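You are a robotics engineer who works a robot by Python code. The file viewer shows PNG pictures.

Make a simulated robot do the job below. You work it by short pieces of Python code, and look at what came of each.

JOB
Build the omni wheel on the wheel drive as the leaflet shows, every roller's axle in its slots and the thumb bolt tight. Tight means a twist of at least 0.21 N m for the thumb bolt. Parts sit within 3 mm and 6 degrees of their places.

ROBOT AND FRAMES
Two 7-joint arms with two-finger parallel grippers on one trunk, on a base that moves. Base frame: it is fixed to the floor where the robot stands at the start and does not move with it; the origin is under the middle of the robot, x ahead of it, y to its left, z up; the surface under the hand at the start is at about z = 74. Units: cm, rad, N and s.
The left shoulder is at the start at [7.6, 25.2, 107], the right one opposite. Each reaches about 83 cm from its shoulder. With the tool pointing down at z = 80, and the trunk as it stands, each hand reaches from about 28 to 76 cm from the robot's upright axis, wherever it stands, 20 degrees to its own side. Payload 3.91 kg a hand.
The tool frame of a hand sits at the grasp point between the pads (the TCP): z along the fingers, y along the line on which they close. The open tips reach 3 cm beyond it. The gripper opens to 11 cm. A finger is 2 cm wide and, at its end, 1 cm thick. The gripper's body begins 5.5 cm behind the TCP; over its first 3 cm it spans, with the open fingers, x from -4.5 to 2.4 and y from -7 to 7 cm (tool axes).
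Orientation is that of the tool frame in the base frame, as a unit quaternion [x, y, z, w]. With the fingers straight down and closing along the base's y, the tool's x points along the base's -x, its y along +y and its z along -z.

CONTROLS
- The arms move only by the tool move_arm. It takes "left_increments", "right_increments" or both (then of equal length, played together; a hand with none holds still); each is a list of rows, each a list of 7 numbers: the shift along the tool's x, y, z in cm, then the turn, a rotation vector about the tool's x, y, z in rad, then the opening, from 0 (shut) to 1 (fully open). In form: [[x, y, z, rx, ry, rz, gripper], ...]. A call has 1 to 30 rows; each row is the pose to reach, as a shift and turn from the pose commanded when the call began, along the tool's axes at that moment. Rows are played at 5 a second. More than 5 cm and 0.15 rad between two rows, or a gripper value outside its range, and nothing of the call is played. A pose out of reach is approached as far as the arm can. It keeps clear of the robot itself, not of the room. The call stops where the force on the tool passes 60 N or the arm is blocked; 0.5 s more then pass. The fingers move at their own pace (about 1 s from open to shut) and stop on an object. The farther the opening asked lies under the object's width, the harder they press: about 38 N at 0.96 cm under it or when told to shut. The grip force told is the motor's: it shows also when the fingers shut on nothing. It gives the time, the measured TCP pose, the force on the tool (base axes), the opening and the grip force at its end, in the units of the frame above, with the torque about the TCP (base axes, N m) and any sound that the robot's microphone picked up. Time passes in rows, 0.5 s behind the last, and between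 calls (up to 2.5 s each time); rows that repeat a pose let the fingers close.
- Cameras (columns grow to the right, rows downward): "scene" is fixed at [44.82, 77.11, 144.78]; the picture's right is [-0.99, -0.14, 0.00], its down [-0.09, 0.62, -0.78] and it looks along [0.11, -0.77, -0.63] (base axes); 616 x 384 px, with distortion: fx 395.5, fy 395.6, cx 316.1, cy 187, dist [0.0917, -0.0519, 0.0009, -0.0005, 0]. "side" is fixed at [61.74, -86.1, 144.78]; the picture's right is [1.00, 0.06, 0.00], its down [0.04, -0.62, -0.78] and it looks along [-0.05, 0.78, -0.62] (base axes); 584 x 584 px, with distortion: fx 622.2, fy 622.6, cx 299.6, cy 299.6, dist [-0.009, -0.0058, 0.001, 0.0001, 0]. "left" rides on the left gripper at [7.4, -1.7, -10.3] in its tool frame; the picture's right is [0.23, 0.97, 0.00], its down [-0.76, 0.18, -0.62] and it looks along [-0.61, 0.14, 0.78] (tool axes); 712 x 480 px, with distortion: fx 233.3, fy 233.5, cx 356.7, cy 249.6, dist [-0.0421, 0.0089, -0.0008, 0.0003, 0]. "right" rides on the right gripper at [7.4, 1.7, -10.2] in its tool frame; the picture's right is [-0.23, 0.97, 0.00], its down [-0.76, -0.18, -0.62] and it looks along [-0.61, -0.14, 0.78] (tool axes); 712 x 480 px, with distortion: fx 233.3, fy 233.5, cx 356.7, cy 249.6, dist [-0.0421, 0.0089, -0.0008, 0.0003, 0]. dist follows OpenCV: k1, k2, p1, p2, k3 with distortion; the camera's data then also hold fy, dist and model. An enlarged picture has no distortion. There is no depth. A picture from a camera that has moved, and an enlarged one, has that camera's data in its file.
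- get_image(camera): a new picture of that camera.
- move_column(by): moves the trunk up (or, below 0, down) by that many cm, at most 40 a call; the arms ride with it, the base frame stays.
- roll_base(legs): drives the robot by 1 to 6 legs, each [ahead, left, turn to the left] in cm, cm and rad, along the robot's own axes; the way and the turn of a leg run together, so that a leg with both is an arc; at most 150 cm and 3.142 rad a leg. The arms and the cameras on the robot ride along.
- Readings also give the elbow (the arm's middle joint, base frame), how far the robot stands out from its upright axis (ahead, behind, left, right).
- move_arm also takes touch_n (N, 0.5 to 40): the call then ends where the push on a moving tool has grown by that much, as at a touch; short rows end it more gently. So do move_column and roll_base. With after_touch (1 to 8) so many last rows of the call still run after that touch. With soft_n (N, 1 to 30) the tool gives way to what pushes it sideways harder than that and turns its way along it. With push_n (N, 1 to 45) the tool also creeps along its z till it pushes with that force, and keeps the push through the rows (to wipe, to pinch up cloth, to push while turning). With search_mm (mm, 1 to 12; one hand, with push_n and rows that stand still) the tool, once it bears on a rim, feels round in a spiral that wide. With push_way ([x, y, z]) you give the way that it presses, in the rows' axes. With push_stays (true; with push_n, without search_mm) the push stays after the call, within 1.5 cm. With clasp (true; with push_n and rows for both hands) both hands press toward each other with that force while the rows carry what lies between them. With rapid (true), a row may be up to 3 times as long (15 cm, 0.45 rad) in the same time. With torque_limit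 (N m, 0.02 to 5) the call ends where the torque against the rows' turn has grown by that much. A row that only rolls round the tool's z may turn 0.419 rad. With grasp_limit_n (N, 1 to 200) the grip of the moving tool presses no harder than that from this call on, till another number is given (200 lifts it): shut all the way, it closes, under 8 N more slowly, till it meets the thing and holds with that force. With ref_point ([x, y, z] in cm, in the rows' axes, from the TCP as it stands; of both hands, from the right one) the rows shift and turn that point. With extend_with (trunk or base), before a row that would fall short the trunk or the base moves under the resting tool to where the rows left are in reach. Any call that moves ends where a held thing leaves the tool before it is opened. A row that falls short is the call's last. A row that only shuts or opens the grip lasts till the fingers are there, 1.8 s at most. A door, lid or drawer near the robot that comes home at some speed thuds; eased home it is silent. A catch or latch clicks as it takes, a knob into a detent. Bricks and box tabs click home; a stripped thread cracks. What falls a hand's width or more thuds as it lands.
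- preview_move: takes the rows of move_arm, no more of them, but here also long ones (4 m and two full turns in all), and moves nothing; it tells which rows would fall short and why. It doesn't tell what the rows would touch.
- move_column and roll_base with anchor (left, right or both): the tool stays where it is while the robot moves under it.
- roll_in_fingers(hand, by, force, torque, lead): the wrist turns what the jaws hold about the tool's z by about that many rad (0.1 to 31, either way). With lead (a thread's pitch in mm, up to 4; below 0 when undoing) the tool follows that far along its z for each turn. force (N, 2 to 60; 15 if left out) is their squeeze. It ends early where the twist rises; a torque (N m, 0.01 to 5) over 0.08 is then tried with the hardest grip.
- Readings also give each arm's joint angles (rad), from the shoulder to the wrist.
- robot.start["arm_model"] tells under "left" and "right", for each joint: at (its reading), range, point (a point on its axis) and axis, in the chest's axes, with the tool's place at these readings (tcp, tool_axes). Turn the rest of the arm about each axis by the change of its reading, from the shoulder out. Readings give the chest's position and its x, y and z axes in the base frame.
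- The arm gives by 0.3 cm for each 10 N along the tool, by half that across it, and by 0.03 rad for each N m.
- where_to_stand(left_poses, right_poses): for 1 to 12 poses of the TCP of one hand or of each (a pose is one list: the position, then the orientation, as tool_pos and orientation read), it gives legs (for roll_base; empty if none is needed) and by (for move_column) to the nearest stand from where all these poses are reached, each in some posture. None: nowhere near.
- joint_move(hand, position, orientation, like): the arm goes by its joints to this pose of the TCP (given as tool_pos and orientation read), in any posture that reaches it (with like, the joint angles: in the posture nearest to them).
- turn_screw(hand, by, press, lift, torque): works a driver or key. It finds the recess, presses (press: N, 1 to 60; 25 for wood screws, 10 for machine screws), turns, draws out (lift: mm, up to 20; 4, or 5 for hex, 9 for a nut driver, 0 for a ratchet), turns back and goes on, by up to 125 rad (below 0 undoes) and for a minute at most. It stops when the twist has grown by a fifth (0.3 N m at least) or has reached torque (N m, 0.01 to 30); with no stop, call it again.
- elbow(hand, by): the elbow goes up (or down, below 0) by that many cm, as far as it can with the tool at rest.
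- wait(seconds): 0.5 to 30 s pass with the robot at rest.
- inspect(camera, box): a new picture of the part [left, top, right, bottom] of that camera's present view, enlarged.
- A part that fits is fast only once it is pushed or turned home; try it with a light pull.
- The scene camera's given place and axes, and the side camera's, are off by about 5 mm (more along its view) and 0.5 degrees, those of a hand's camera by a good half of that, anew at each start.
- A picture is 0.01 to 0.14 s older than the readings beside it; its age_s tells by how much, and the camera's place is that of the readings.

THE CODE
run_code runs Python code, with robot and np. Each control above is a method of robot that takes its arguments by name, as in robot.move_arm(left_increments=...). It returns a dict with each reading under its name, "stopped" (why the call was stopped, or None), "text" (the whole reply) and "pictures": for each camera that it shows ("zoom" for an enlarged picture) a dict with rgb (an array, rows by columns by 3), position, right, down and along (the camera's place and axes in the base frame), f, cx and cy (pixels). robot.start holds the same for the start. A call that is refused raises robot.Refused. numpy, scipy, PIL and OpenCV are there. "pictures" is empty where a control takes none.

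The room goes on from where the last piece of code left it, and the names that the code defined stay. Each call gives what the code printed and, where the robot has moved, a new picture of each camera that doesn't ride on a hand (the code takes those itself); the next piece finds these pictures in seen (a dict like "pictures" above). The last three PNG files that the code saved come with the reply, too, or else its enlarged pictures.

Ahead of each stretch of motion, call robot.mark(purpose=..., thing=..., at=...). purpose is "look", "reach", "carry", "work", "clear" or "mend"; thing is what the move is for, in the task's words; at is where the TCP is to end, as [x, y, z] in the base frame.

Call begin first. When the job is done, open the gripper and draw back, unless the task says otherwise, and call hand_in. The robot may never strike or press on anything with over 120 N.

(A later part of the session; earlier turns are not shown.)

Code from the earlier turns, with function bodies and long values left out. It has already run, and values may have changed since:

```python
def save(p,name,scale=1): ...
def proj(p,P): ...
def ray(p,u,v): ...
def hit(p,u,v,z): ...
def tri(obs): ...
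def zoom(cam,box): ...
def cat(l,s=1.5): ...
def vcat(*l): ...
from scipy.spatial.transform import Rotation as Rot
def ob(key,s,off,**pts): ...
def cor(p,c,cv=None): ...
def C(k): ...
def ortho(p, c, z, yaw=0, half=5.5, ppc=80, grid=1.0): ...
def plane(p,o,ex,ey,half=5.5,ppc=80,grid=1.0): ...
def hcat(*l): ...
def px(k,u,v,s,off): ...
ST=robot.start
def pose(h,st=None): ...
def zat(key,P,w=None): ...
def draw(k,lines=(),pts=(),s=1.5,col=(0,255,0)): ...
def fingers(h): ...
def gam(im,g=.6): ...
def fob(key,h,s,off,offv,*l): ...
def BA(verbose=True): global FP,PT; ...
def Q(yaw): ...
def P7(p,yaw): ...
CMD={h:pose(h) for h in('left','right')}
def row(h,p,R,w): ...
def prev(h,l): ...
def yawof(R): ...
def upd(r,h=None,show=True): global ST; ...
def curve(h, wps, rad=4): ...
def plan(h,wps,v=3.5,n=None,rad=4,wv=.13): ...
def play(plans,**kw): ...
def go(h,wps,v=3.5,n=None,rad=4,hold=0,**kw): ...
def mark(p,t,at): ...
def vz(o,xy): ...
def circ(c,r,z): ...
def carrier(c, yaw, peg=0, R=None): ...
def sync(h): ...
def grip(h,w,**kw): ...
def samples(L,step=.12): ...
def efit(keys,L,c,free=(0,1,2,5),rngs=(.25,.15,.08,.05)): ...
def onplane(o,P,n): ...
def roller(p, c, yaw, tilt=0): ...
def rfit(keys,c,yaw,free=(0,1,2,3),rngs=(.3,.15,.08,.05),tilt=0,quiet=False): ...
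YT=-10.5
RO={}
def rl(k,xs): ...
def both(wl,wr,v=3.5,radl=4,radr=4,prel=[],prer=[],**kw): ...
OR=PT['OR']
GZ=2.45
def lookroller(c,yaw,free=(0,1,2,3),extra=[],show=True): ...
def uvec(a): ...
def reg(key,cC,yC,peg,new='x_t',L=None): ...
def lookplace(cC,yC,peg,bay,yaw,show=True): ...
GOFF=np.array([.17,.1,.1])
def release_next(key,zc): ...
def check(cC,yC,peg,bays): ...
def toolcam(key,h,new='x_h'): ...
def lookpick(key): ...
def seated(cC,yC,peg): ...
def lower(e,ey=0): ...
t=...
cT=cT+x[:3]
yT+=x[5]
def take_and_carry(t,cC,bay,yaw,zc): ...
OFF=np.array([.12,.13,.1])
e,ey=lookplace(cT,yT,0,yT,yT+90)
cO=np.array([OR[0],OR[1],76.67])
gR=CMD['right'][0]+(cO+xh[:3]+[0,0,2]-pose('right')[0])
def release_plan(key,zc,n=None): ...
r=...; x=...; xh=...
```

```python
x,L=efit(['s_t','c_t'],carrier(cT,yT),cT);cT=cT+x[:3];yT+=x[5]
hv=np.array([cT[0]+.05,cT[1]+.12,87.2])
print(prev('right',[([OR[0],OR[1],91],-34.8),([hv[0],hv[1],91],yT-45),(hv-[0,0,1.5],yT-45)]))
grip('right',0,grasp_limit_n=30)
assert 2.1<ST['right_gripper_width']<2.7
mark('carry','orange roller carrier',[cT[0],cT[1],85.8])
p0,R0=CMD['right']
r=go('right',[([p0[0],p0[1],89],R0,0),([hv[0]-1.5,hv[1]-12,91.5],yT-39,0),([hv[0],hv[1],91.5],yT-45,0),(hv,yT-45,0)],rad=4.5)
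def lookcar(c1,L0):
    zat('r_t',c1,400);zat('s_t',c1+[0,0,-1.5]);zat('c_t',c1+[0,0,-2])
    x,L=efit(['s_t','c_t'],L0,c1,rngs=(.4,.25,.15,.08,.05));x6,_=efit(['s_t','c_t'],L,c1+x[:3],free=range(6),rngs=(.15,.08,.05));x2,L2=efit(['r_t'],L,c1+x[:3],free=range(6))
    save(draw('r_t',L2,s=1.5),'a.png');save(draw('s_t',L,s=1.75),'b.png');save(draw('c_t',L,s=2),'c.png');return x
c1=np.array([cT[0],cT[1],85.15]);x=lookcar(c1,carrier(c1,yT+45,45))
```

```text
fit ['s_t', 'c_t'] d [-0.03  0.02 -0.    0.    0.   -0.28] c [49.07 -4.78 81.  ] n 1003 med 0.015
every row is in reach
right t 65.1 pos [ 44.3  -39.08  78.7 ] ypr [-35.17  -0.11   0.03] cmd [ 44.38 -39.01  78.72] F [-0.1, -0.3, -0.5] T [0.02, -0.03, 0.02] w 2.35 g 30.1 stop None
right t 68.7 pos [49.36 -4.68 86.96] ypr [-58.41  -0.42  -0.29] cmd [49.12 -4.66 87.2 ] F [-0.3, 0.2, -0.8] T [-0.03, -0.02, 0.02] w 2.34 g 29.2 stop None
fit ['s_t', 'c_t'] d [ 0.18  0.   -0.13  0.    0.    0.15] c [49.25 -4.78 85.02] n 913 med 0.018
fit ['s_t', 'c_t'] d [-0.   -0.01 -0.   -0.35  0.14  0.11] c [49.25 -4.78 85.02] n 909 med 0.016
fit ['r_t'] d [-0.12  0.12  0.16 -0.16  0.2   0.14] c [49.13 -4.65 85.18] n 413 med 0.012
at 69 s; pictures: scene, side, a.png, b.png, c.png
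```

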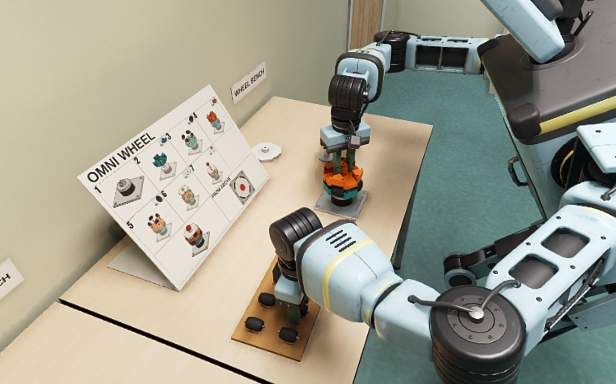

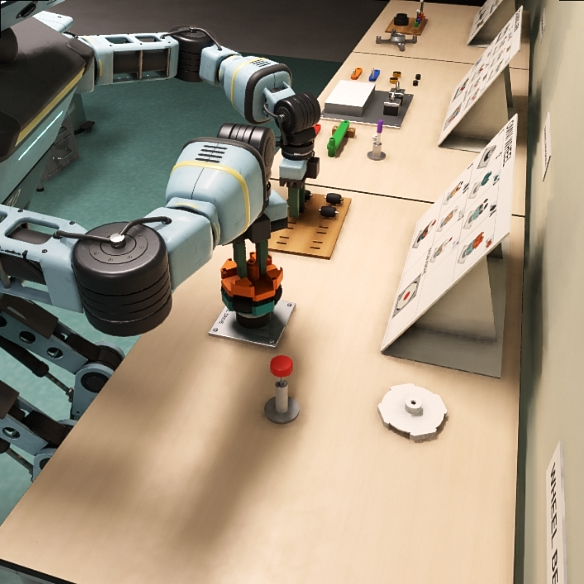

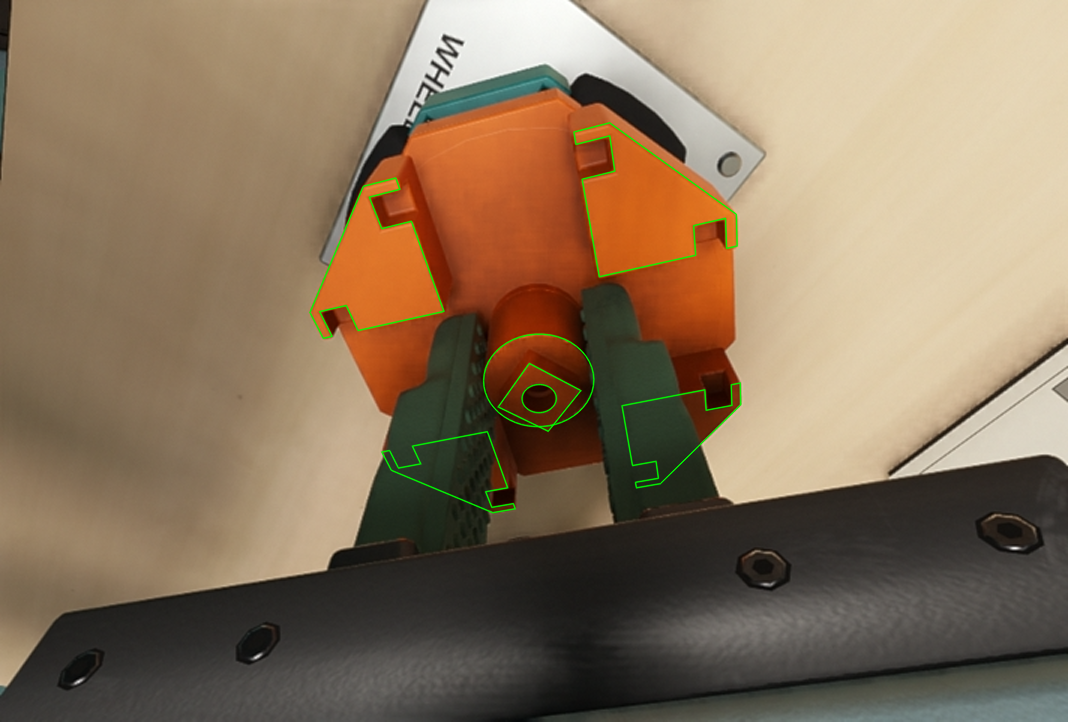

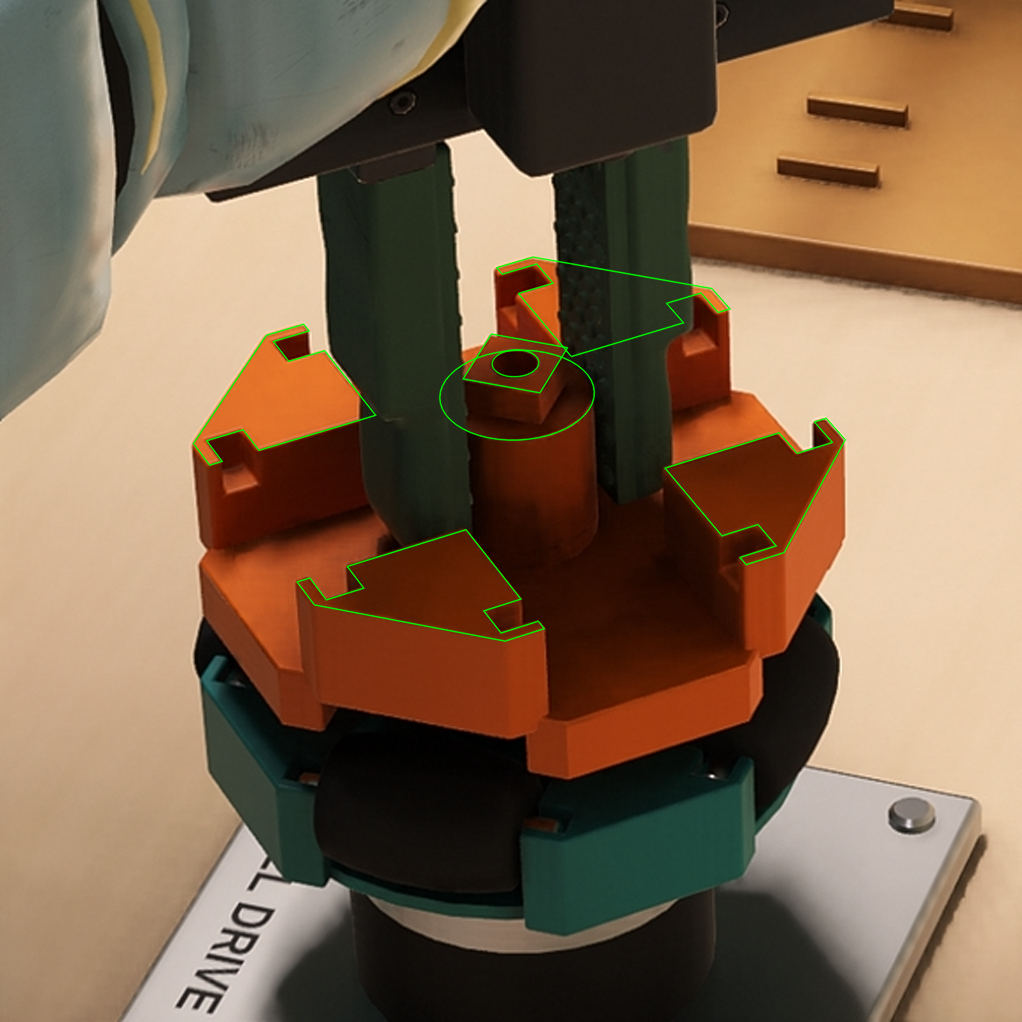

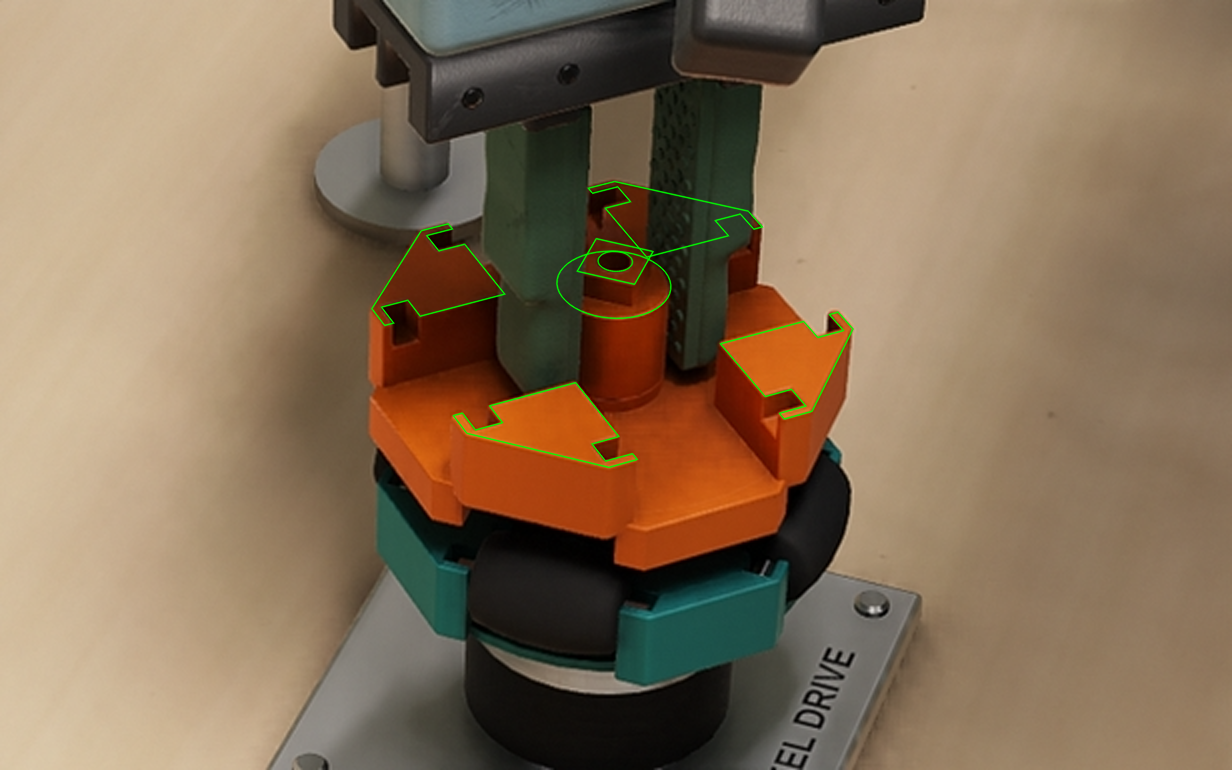

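```python
p0,R0=CMD['right']
pl=[(p0+[-.16,0,-z],R0,0) for z in(.15,.35,.55,.75,.95,1.15,1.35,1.5,1.62)]
r=play({'right':pl},touch_n=5)
c1=np.array([cT[0],cT[1],pose('right')[0][2]-2]);x=lookcar(c1,carrier(c1,yT+45,45))
```

```text
right t 71.0 pos [49.02 -4.74 85.9 ] ypr [-58.41  -0.27  -0.24] cmd [49.02 -4.74 85.9 ] F [0.6, 0.4, 1.5] T [-0.01, -0.01, 0.01] w 2.34 g 29.7 stop stopped in row 9 (right hand): the force on the tool changed by as much as was asked; the commanded pose now lies on the row's line, as far along as the tool got
fit ['s_t', 'c_t'] d [ 0.02 -0.07 -0.08  0.    0.    0.18] c [49.09 -4.85 83.82] n 923 med 0.017
fit ['s_t', 'c_t'] d [-0.   -0.01  0.   -0.39  0.15  0.12] c [49.09 -4.85 83.82] n 915 med 0.014
fit ['r_t'] d [ 0.02  0.21  0.02 -0.09  0.18  0.14] c [49.11 -4.63 83.84] n 407 med 0.012
at 71 s; pictures: scene, side, a.png, b.png, c.png
```

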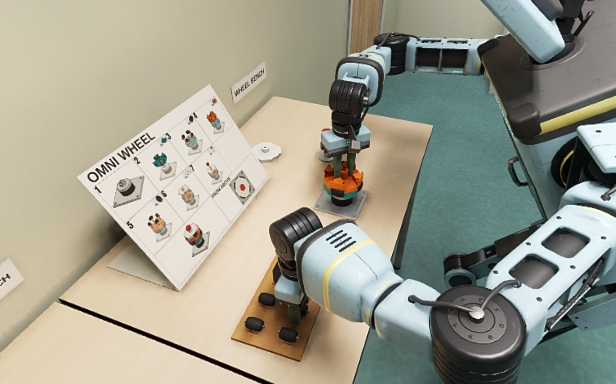

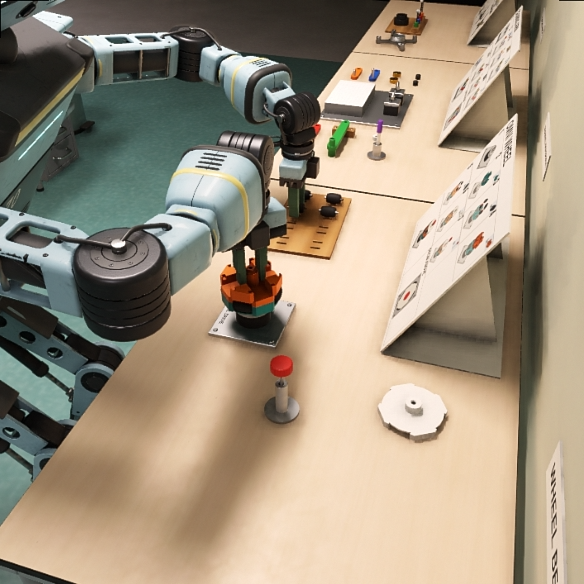

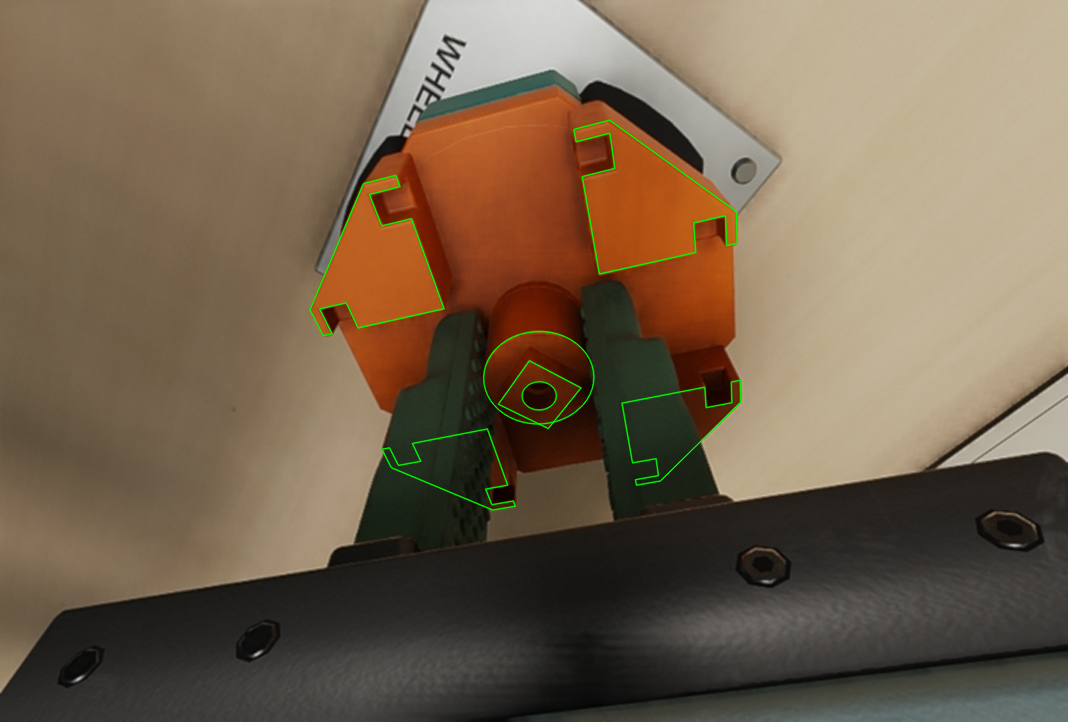

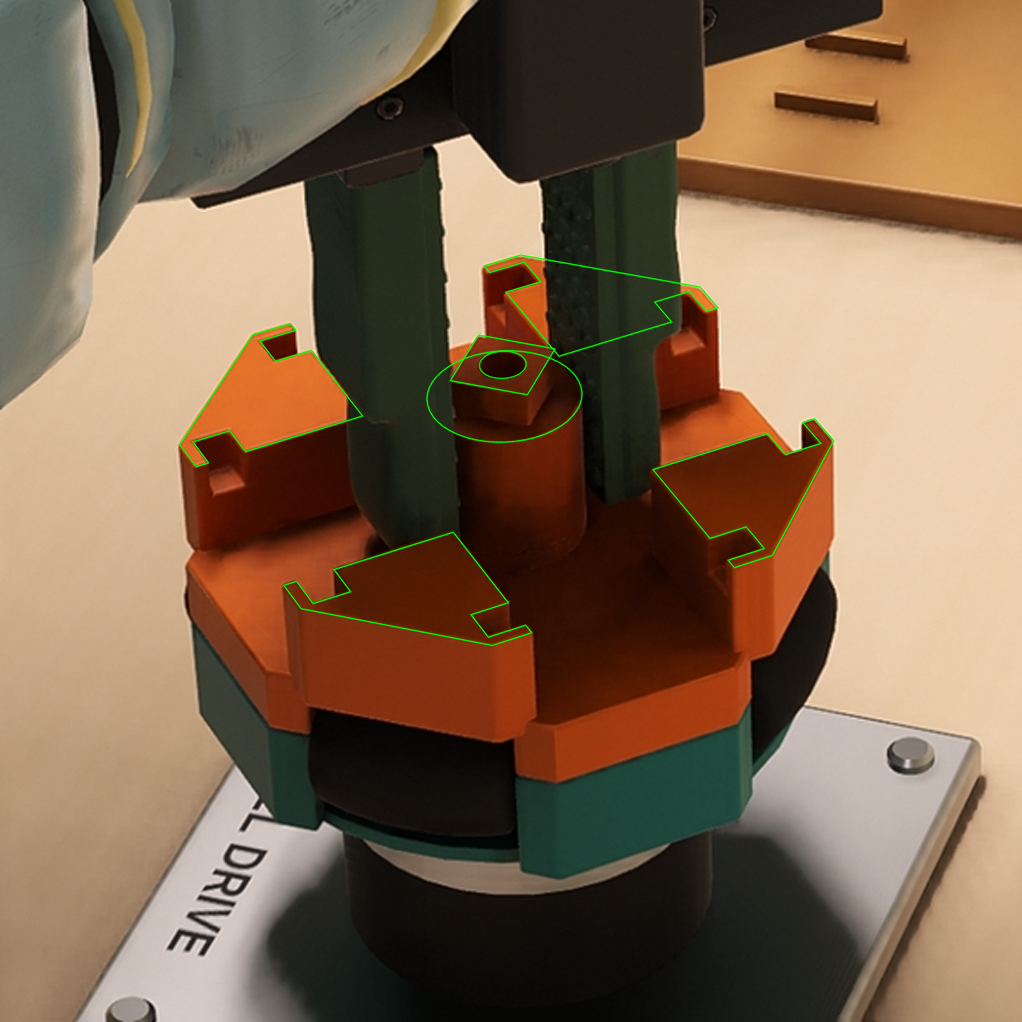

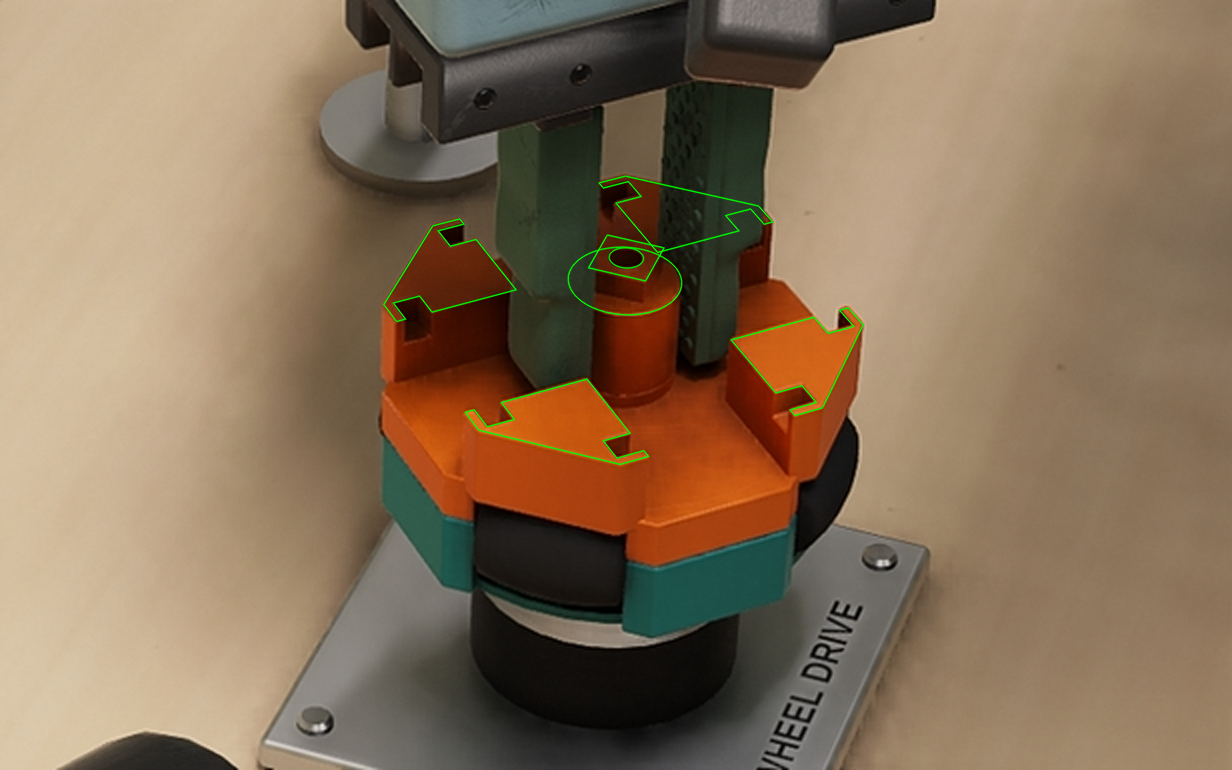

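```python
WH=PT['WH']
def cover(c,yaw):
    # c: centre at plate-top height; yaw: direction of a tab
    b=np.array([[4.28,1.7,0],[4.52,1.7,0],[4.52,2.35,0],[2.35,4.52,0],[1.7,4.52,0],[1.7,4.28,0]]);L=[]
    a=np.radians(np.linspace(-20,20,14));arc=np.c_[4.55*np.cos(a),4.55*np.sin(a),0*a]
    for k in range(4):
        Rz=Rot.from_euler('z',yaw-45+90*k,degrees=True);L+=[Rz.apply(b),Rz.apply(arc)]
    L+=[circ([0,0],1.2,1.34),circ([0,0],.5,1.34)]
    return [np.array(c)+l for l in L]
cW=np.array([WH[0],WH[1],74.95]);xw,L=efit(['s_wh','c_wh'],cover(cW,15.5),cW);save(hcat(draw('s_wh',L,s=1.5)),'a.png')
cW=cW+xw[:3];yW=15.5+xw[5]
p0,R0=CMD['right']
for y in(-20,-30,-45,-60,-75,-90):
    print(y,prev('right',[(p0+[0,0,6],R0),([62,-28,90],y),([cW[0],cW[1],82],y),([cW[0],cW[1],78.15],y)]))
```

```text
fit ['s_wh', 'c_wh'] d [ 0.01 -0.03  0.03  0.    0.    0.31] c [ 74.92 -24.12  74.97] n 594 med 0.015
-20 right hand would fall short: row 3, 4 (row 3: the arm is stretched; short by 3.9 cm and 0.0 rad; the last pose is in reach with the trunk moved by -20.0 cm; with extend_with the robot looks for a place from which the rows are in reach)
-30 right hand would fall short: row 3, 4 (row 3: the arm is stretched; short by 3.9 cm and 0.0 rad; the last pose is in reach with the trunk moved by -20.0 cm; with extend_with the robot looks for a place from which the rows are in reach)
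-45 right hand would fall short: row 3, 4 (row 3: the arm is stretched; short by 3.9 cm and 0.0 rad; the last pose is in reach with the trunk moved by -20.0 cm; with extend_with the robot looks for a place from which the rows are in reach)
-60 right hand would fall short: row 3, 4 (row 3: the arm is stretched; short by 3.9 cm and 0.0 rad; the last pose is in reach with the trunk moved by -20.0 cm; with extend_with the robot looks for a place from which the rows are in reach)
-75 right hand would fall short: row 3, 4 (row 3: the arm is stretched; short by 3.9 cm and 0.0 rad; the last pose is in reach with the trunk moved by -20.0 cm; with extend_with the robot looks for a place from which the rows are in reach)
-90 right hand would fall short: row 3, 4 (row 3: the arm is stretched; short by 3.8 cm and 0.0 rad; the last pose is in reach with the trunk moved by -20.0 cm; with extend_with the robot looks for a place from which the rows are in reach)
at 71 s; pictures: scene, side, a.png
```

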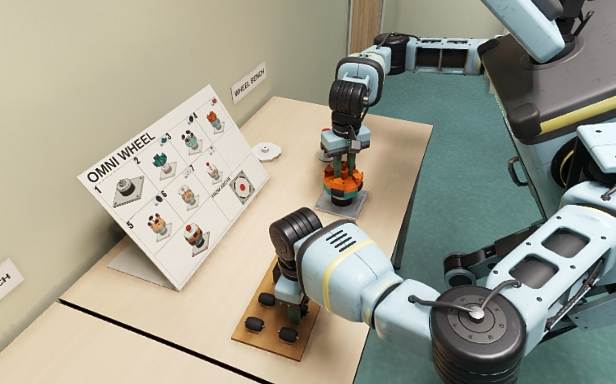

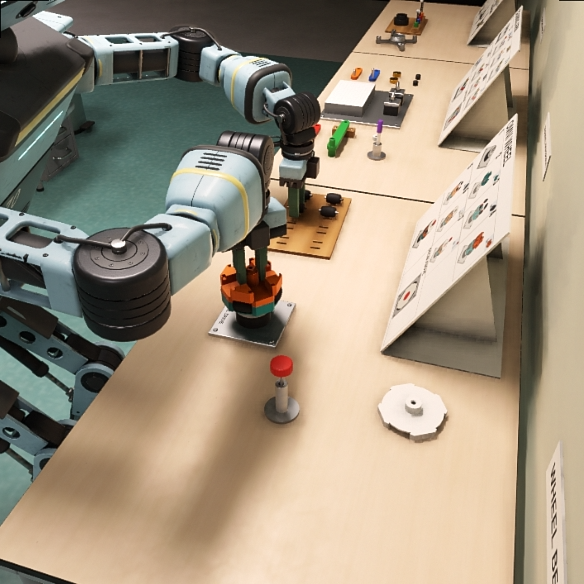

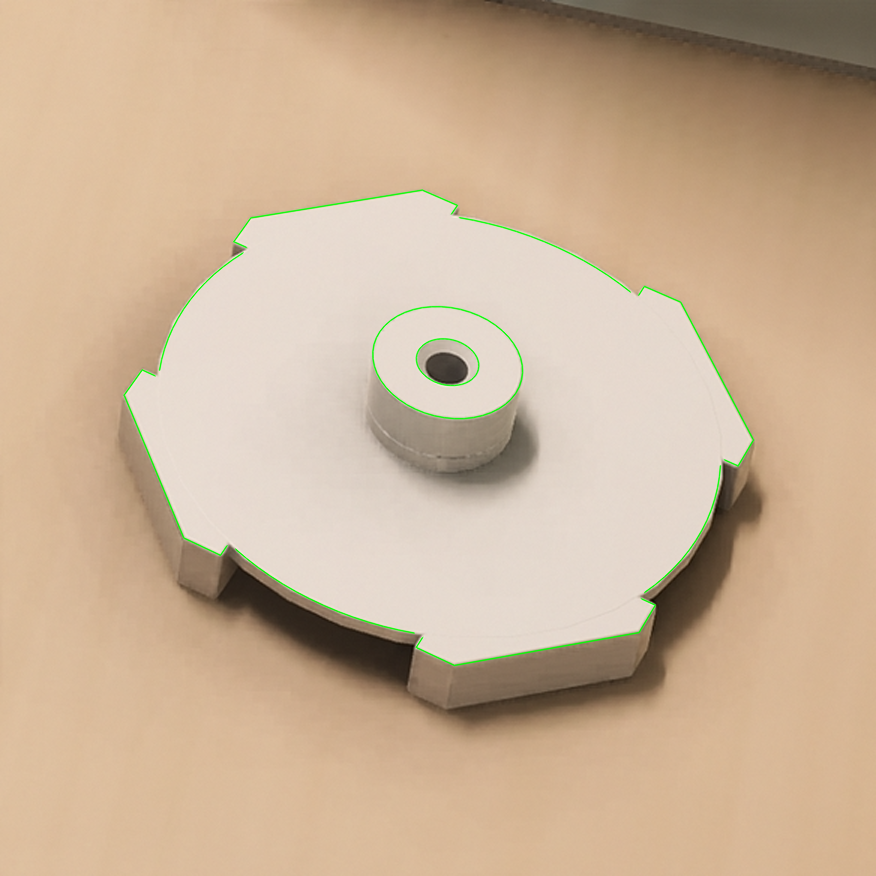

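```python
def QT(yaw,tilt): return Rot.from_euler('z',yaw,degrees=True)*Rot.from_euler('y',-tilt,degrees=True)*Rot.from_quat([0,1,0,0])
print(QT(0,15).apply([0,0,1]))
for tl in(10,12,14,17):
  for y in(0,10):
    R_=QT(y,tl);R2=QT(y+yT-yW,tl)
    print(tl,y,prev('right',[(p0+[0,0,6],R0),([66,-30,90],R_),([cW[0],cW[1],82],R_),([cW[0],cW[1],78.2]-R_.apply([0,0,2.5])*[1,1,0],R_),([cW[0]-2,cW[1],84],R_),([49,-4.8,93],R2),([49,-4.8,88],R2)])[:140])
```

```text
[ 0.26  0.   -0.97]
10 0 every row is in reach
10 10 right hand would fall short: row 3, 4 (row 3: joint 7 at its end (1 is at the shoulder); short by 1.8 cm and 0.0 rad; another posture of the
12 0 every row is in reach
12 10 right hand would fall short: row 3, 4 (row 3: joint 7 at its end (1 is at the shoulder); short by 0.8 cm and 0.0 rad; another posture of the
14 0 every row is in reach
14 10 every row is in reach
17 0 every row is in reach
17 10 every row is in reach
at 71 s; pictures: scene, side
```

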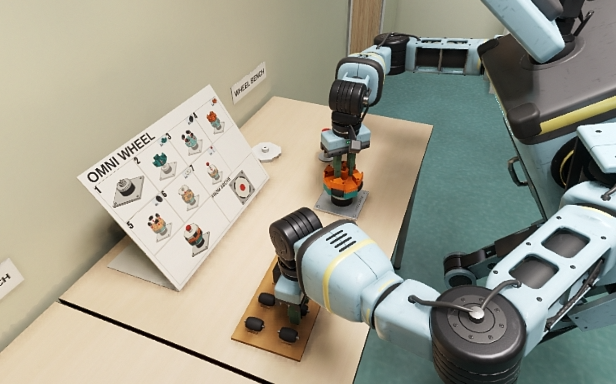

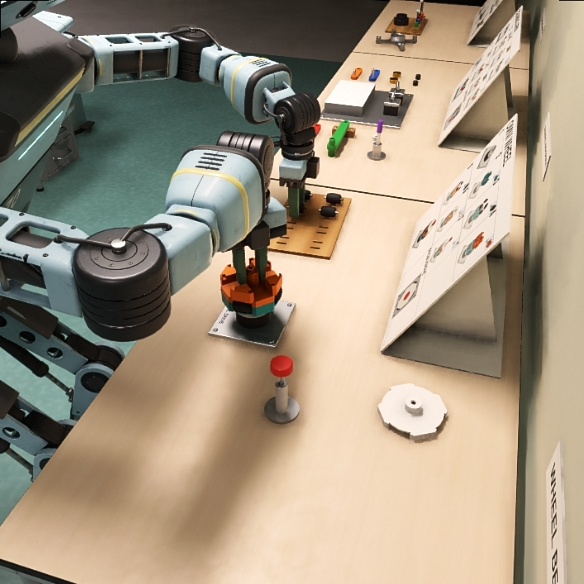

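```python
cO=np.array([49.09,-4.85,83.81]);yO=yT+45+.25
t=lookpick((2,0));assert np.hypot(t[0],t[1])<.17
print([prev('left',[(cO+4*uvec(b)+[0,9,7],y),(cO+4*uvec(b)+[0,0,7],y),(cO+4*uvec(b)+[0,0,2],y)])[:100] for b,y in((yO-90,yO),(yO+90,yO),(yO,yO-90),(yO+180,yO-90))])
mark('clear','orange roller carrier',CMD['right'][0])
r=play({'left':[(*CMD['left'],0)],'right':[(*CMD['right'],4.2)]},grasp_limit_n=20)
assert 2<ST['left_gripper_width']<2.65
bay=yO-90;yaw=yO;zc=90.8;OFF=np.array([.1,.12,.1])
seat=cO+4*uvec(bay)+[0,0,-.37+GZ];hv=seat+[0,0,1.25]+OFF;p1,R1=CMD['left'];p0,R0=CMD['right']
mark('carry','roller',seat)
pl=plan('left',[([p1[0],p1[1],zc-4],R1,0),([hv[0],hv[1]+12,zc],YT+.72*(yaw-YT),0),([hv[0],hv[1],zc],yaw,0),(hv,yaw,0)])
pr_=plan('right',[(p0+[0,0,6],R0,4.2),([43.5,-36,90],-30,4.2)],rad=3);print(len(pl),len(pr_))
pr_+=[pr_[-1]]*(len(pl)-len(pr_))
print('min sep',min(np.linalg.norm((a[0]-b[0])[:2]) for a,b in zip(pl,pr_)))
r=play({'left':pl,'right':pr_})
zat('s_t',cO+[0,0,-1]);zat('c_t',cO+[0,0,-1]);x,L=efit(['s_t','c_t'],carrier(cO,yO,45),cO);cO=cO+x[:3];yO+=x[5]
e,ey=lookplace(cO,yO,45,yO-90,yO)
```

```text
in tool [-0.06  0.02  2.36] yaw -10.57791299319739
['left hand would fall short: row 1, 2, 3 (row 1: the arm would meet the other arm; short by 3.9 cm an', 'left hand would fall short: row 2, 3 (row 2: the arm would meet the other arm; short by 6.9 cm and 0', 'left hand would fall short: row 2, 3 (row 2: the arm would meet the other arm; short by 7.3 cm and 0', 'left hand would fall short: row 1, 2, 3 (row 1: the arm would meet the other arm; short by 1.2 cm an']
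left t 72.1 pos [54.49 30.9  78.26] ypr [-10.55   0.14   0.22] cmd [54.53 30.97 78.33] F [0.0, 0.4, -0.3] T [0.01, 0.02, 0.01] w 2.26 g 18.7 stop None
right t 72.1 pos [49.02 -4.74 85.9 ] ypr [-58.41  -0.27  -0.24] cmd [49.02 -4.74 85.9 ] F [-0.7, -0.5, -0.3] T [-0.01, 0.01, -0.02] w 4.21 g 0.0 stop None
17 13
min sep 28.949092322131392
left t 75.9 pos [51.32 -8.33 87.01] ypr [32.16  0.08  0.14] cmd [51.31 -8.12 87.24] F [0.8, 0.0, -0.3] T [0.0, 0.0, 0.04] w 2.25 g 17.6 stop None
right t 75.9 pos [ 43.53 -36.    89.91] ypr [-30.49  -0.05   0.25] cmd [ 43.5 -36.   90. ] F [-0.2, -0.3, -0.7] T [0.01, -0.02, 0.02] w 4.21 g 0.1 stop None
fit ['s_t', 'c_t'] d [ 0.   -0.01  0.01  0.    0.   -0.06] c [49.09 -4.86 83.82] n 749 med 0.014
fit ['l_t'] d [-0.06 -0.07  0.09  0.    0.    0.15] c [49.03 -4.93 83.91] n 455 med 0.013
rfit ['x_t', 's_t', 'c_t'] [51.25 -8.31 84.59 32.48 -0.57] n 190 med 0.014
hand only [ 0.06 -0.04  0.74] 0.23  all [ 0.04 -0.05  0.77] yaw 0.58 tilt -0.57
at 76 s; pictures: scene, side, c.png, a.png, b.png
```

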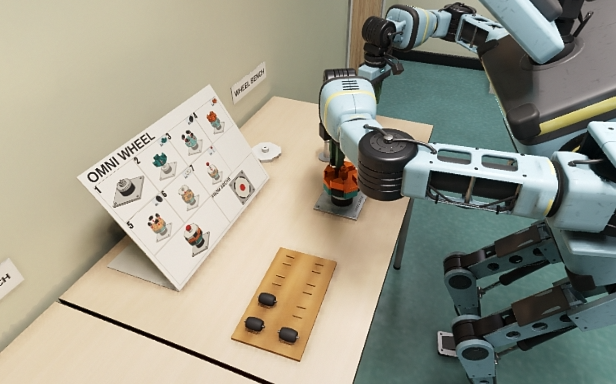

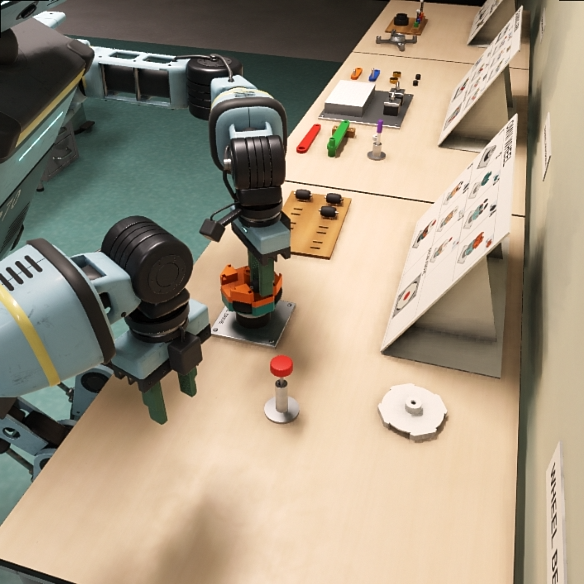

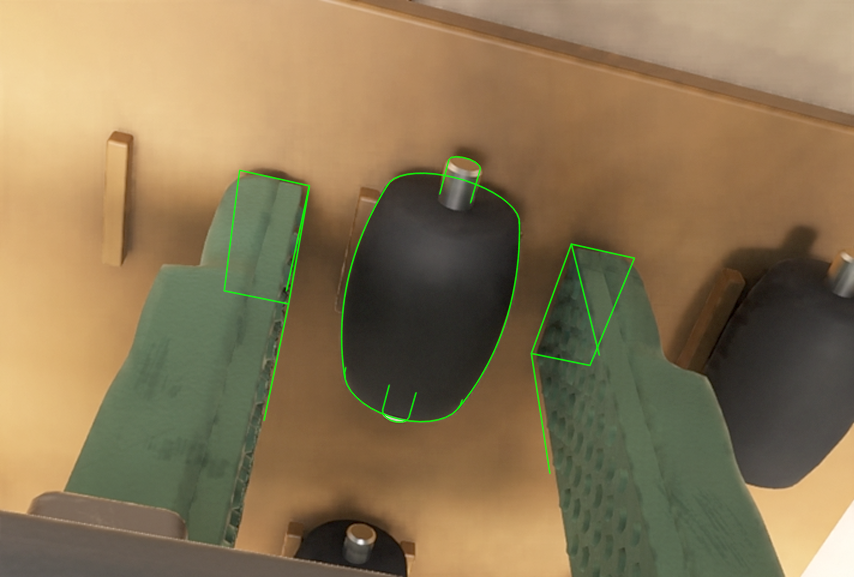

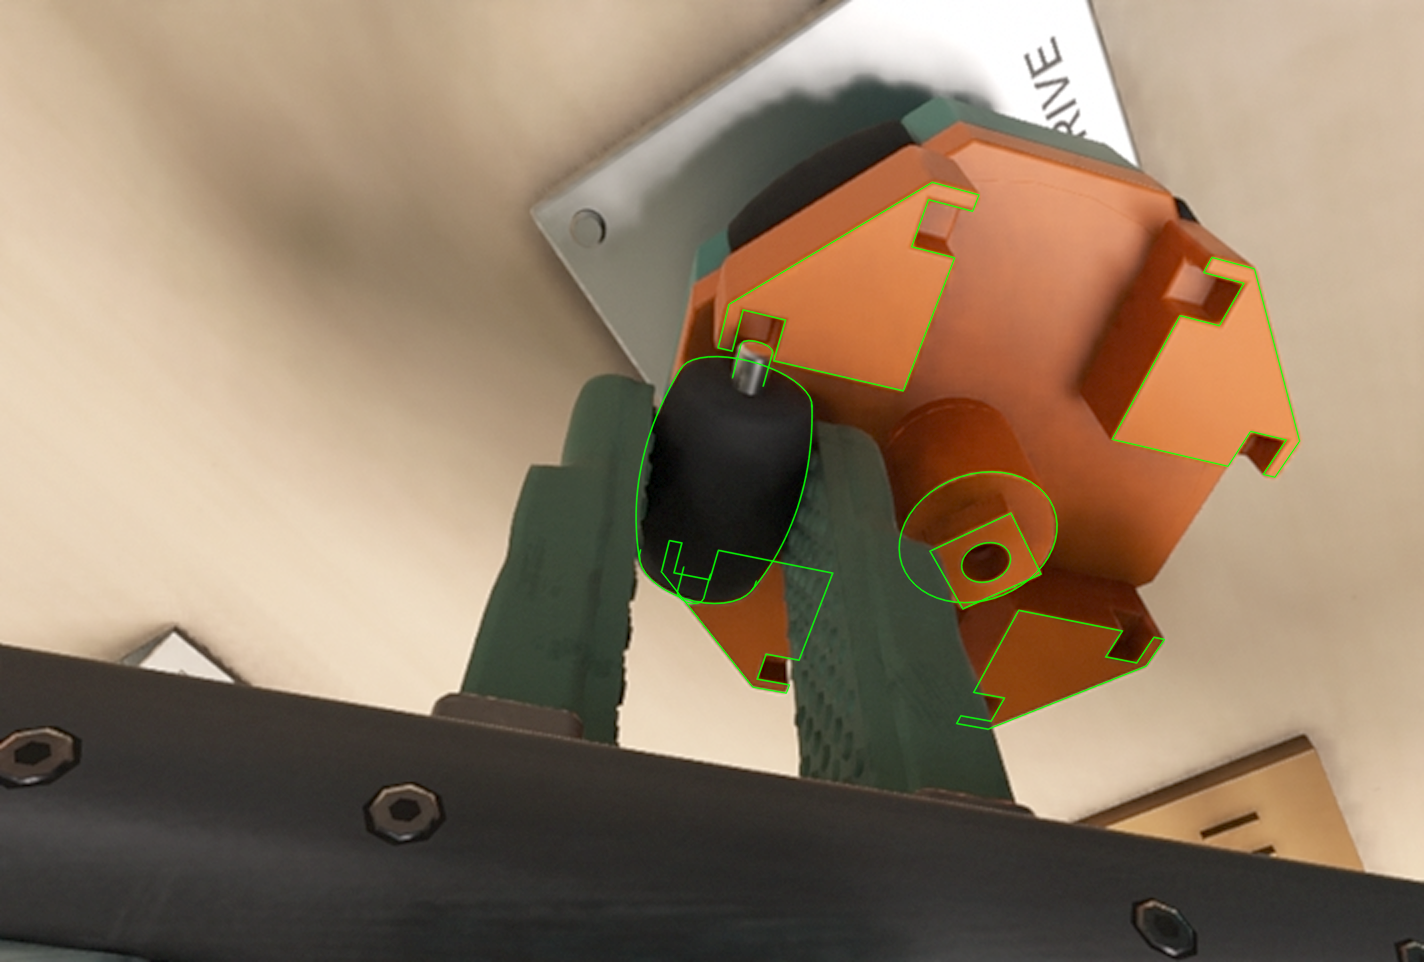

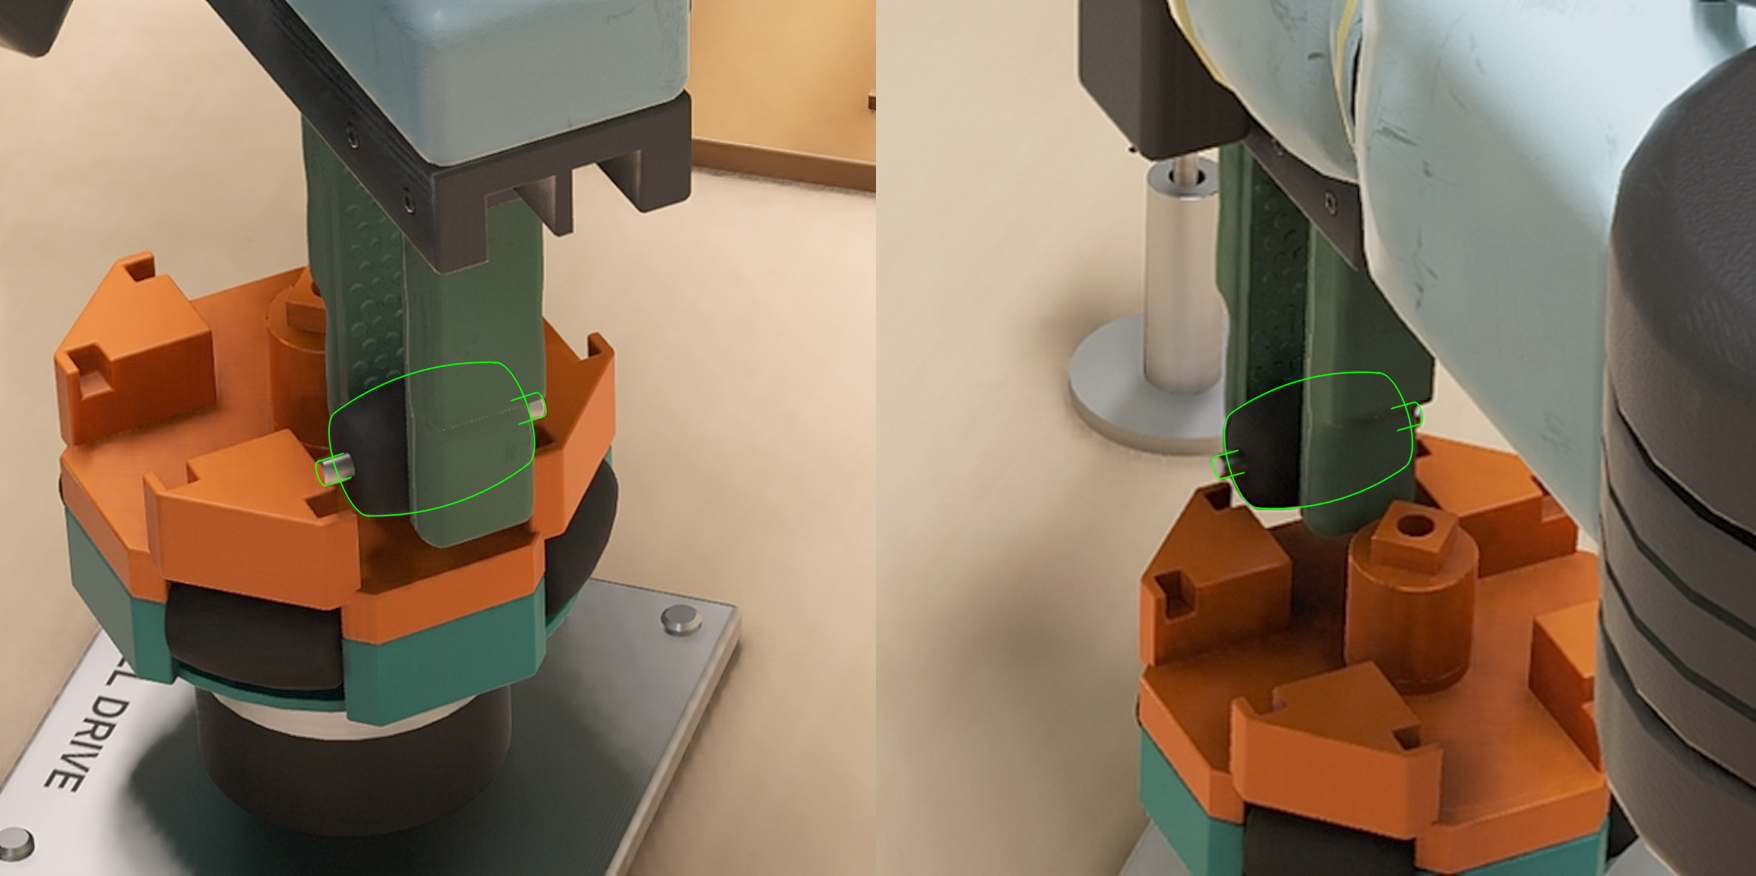

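```python
def release_next(key,zc):
    mark('clear','roller',CMD['left'][0]);grip('left',2.8)
    assert ST['left_gripper_width']>2.55
    pl=release_plan(key,zc);mark('reach','roller',pl[-1][0]);return play({'left':pl})
def check(cC,yC,peg,bays):
    zat('s_t',cC+[0,0,-1]);zat('c_t',cC+[0,0,-1]);x,L=efit(['s_t','c_t'],carrier(cC,yC,peg),cC,free=range(6))
    xs=[np.r_[cC+x[:3]+4*uvec(b+x[5])+[0,0,-.37],b+90+x[5],0] for b in bays]
    save(gam(hcat(draw('s_t',[],s=1.5),draw('s_t',L+rl('s_t',xs),s=1.5)),.7),'a.png');return x
r=lower(e,ey*.5)
if not r['stopped'] and seated(cO,yO,45):
    r=release_next((2,1),90.8)
    x=check(cO,yO,45,[yO-90]);t=lookpick((2,1))
```

```text
left t 77.4 pos [51.17 -8.09 85.93] ypr [31.58  0.16  0.28] cmd [51.26 -8.07 86.14] F [0.2, 0.2, 0.0] T [-0.05, 0.04, 0.01] w 2.25 g 17.8 stop None
fit ['l_t'] d [-0.09  0.05  0.15 -0.27  0.19 -0.1 ] c [49.   -4.81 83.97] n 480 med 0.011
left t 78.0 pos [51.17 -8.1  85.92] ypr [31.58  0.16  0.28] cmd [51.26 -8.07 86.14] F [1.0, 0.4, -0.1] T [0.0, 0.02, -0.01] w 2.75 g 0.2 stop None
left t 82.2 pos [61.21 29.74 78.2 ] ypr [-10.33   0.26   0.32] cmd [61.43 29.69 78.32] F [0.1, -0.4, 0.9] T [0.0, 0.02, -0.02] w 3.95 g 0.0 stop None
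fit ['s_t', 'c_t'] d [-0.02  0.05 -0.01 -0.1   0.07 -0.23] c [49.07 -4.81 83.81] n 1033 med 0.013
in tool [-0.06 -0.03  2.32] yaw -10.707785725584394
at 82 s; pictures: scene, side, b.png, a.png, c.png
```

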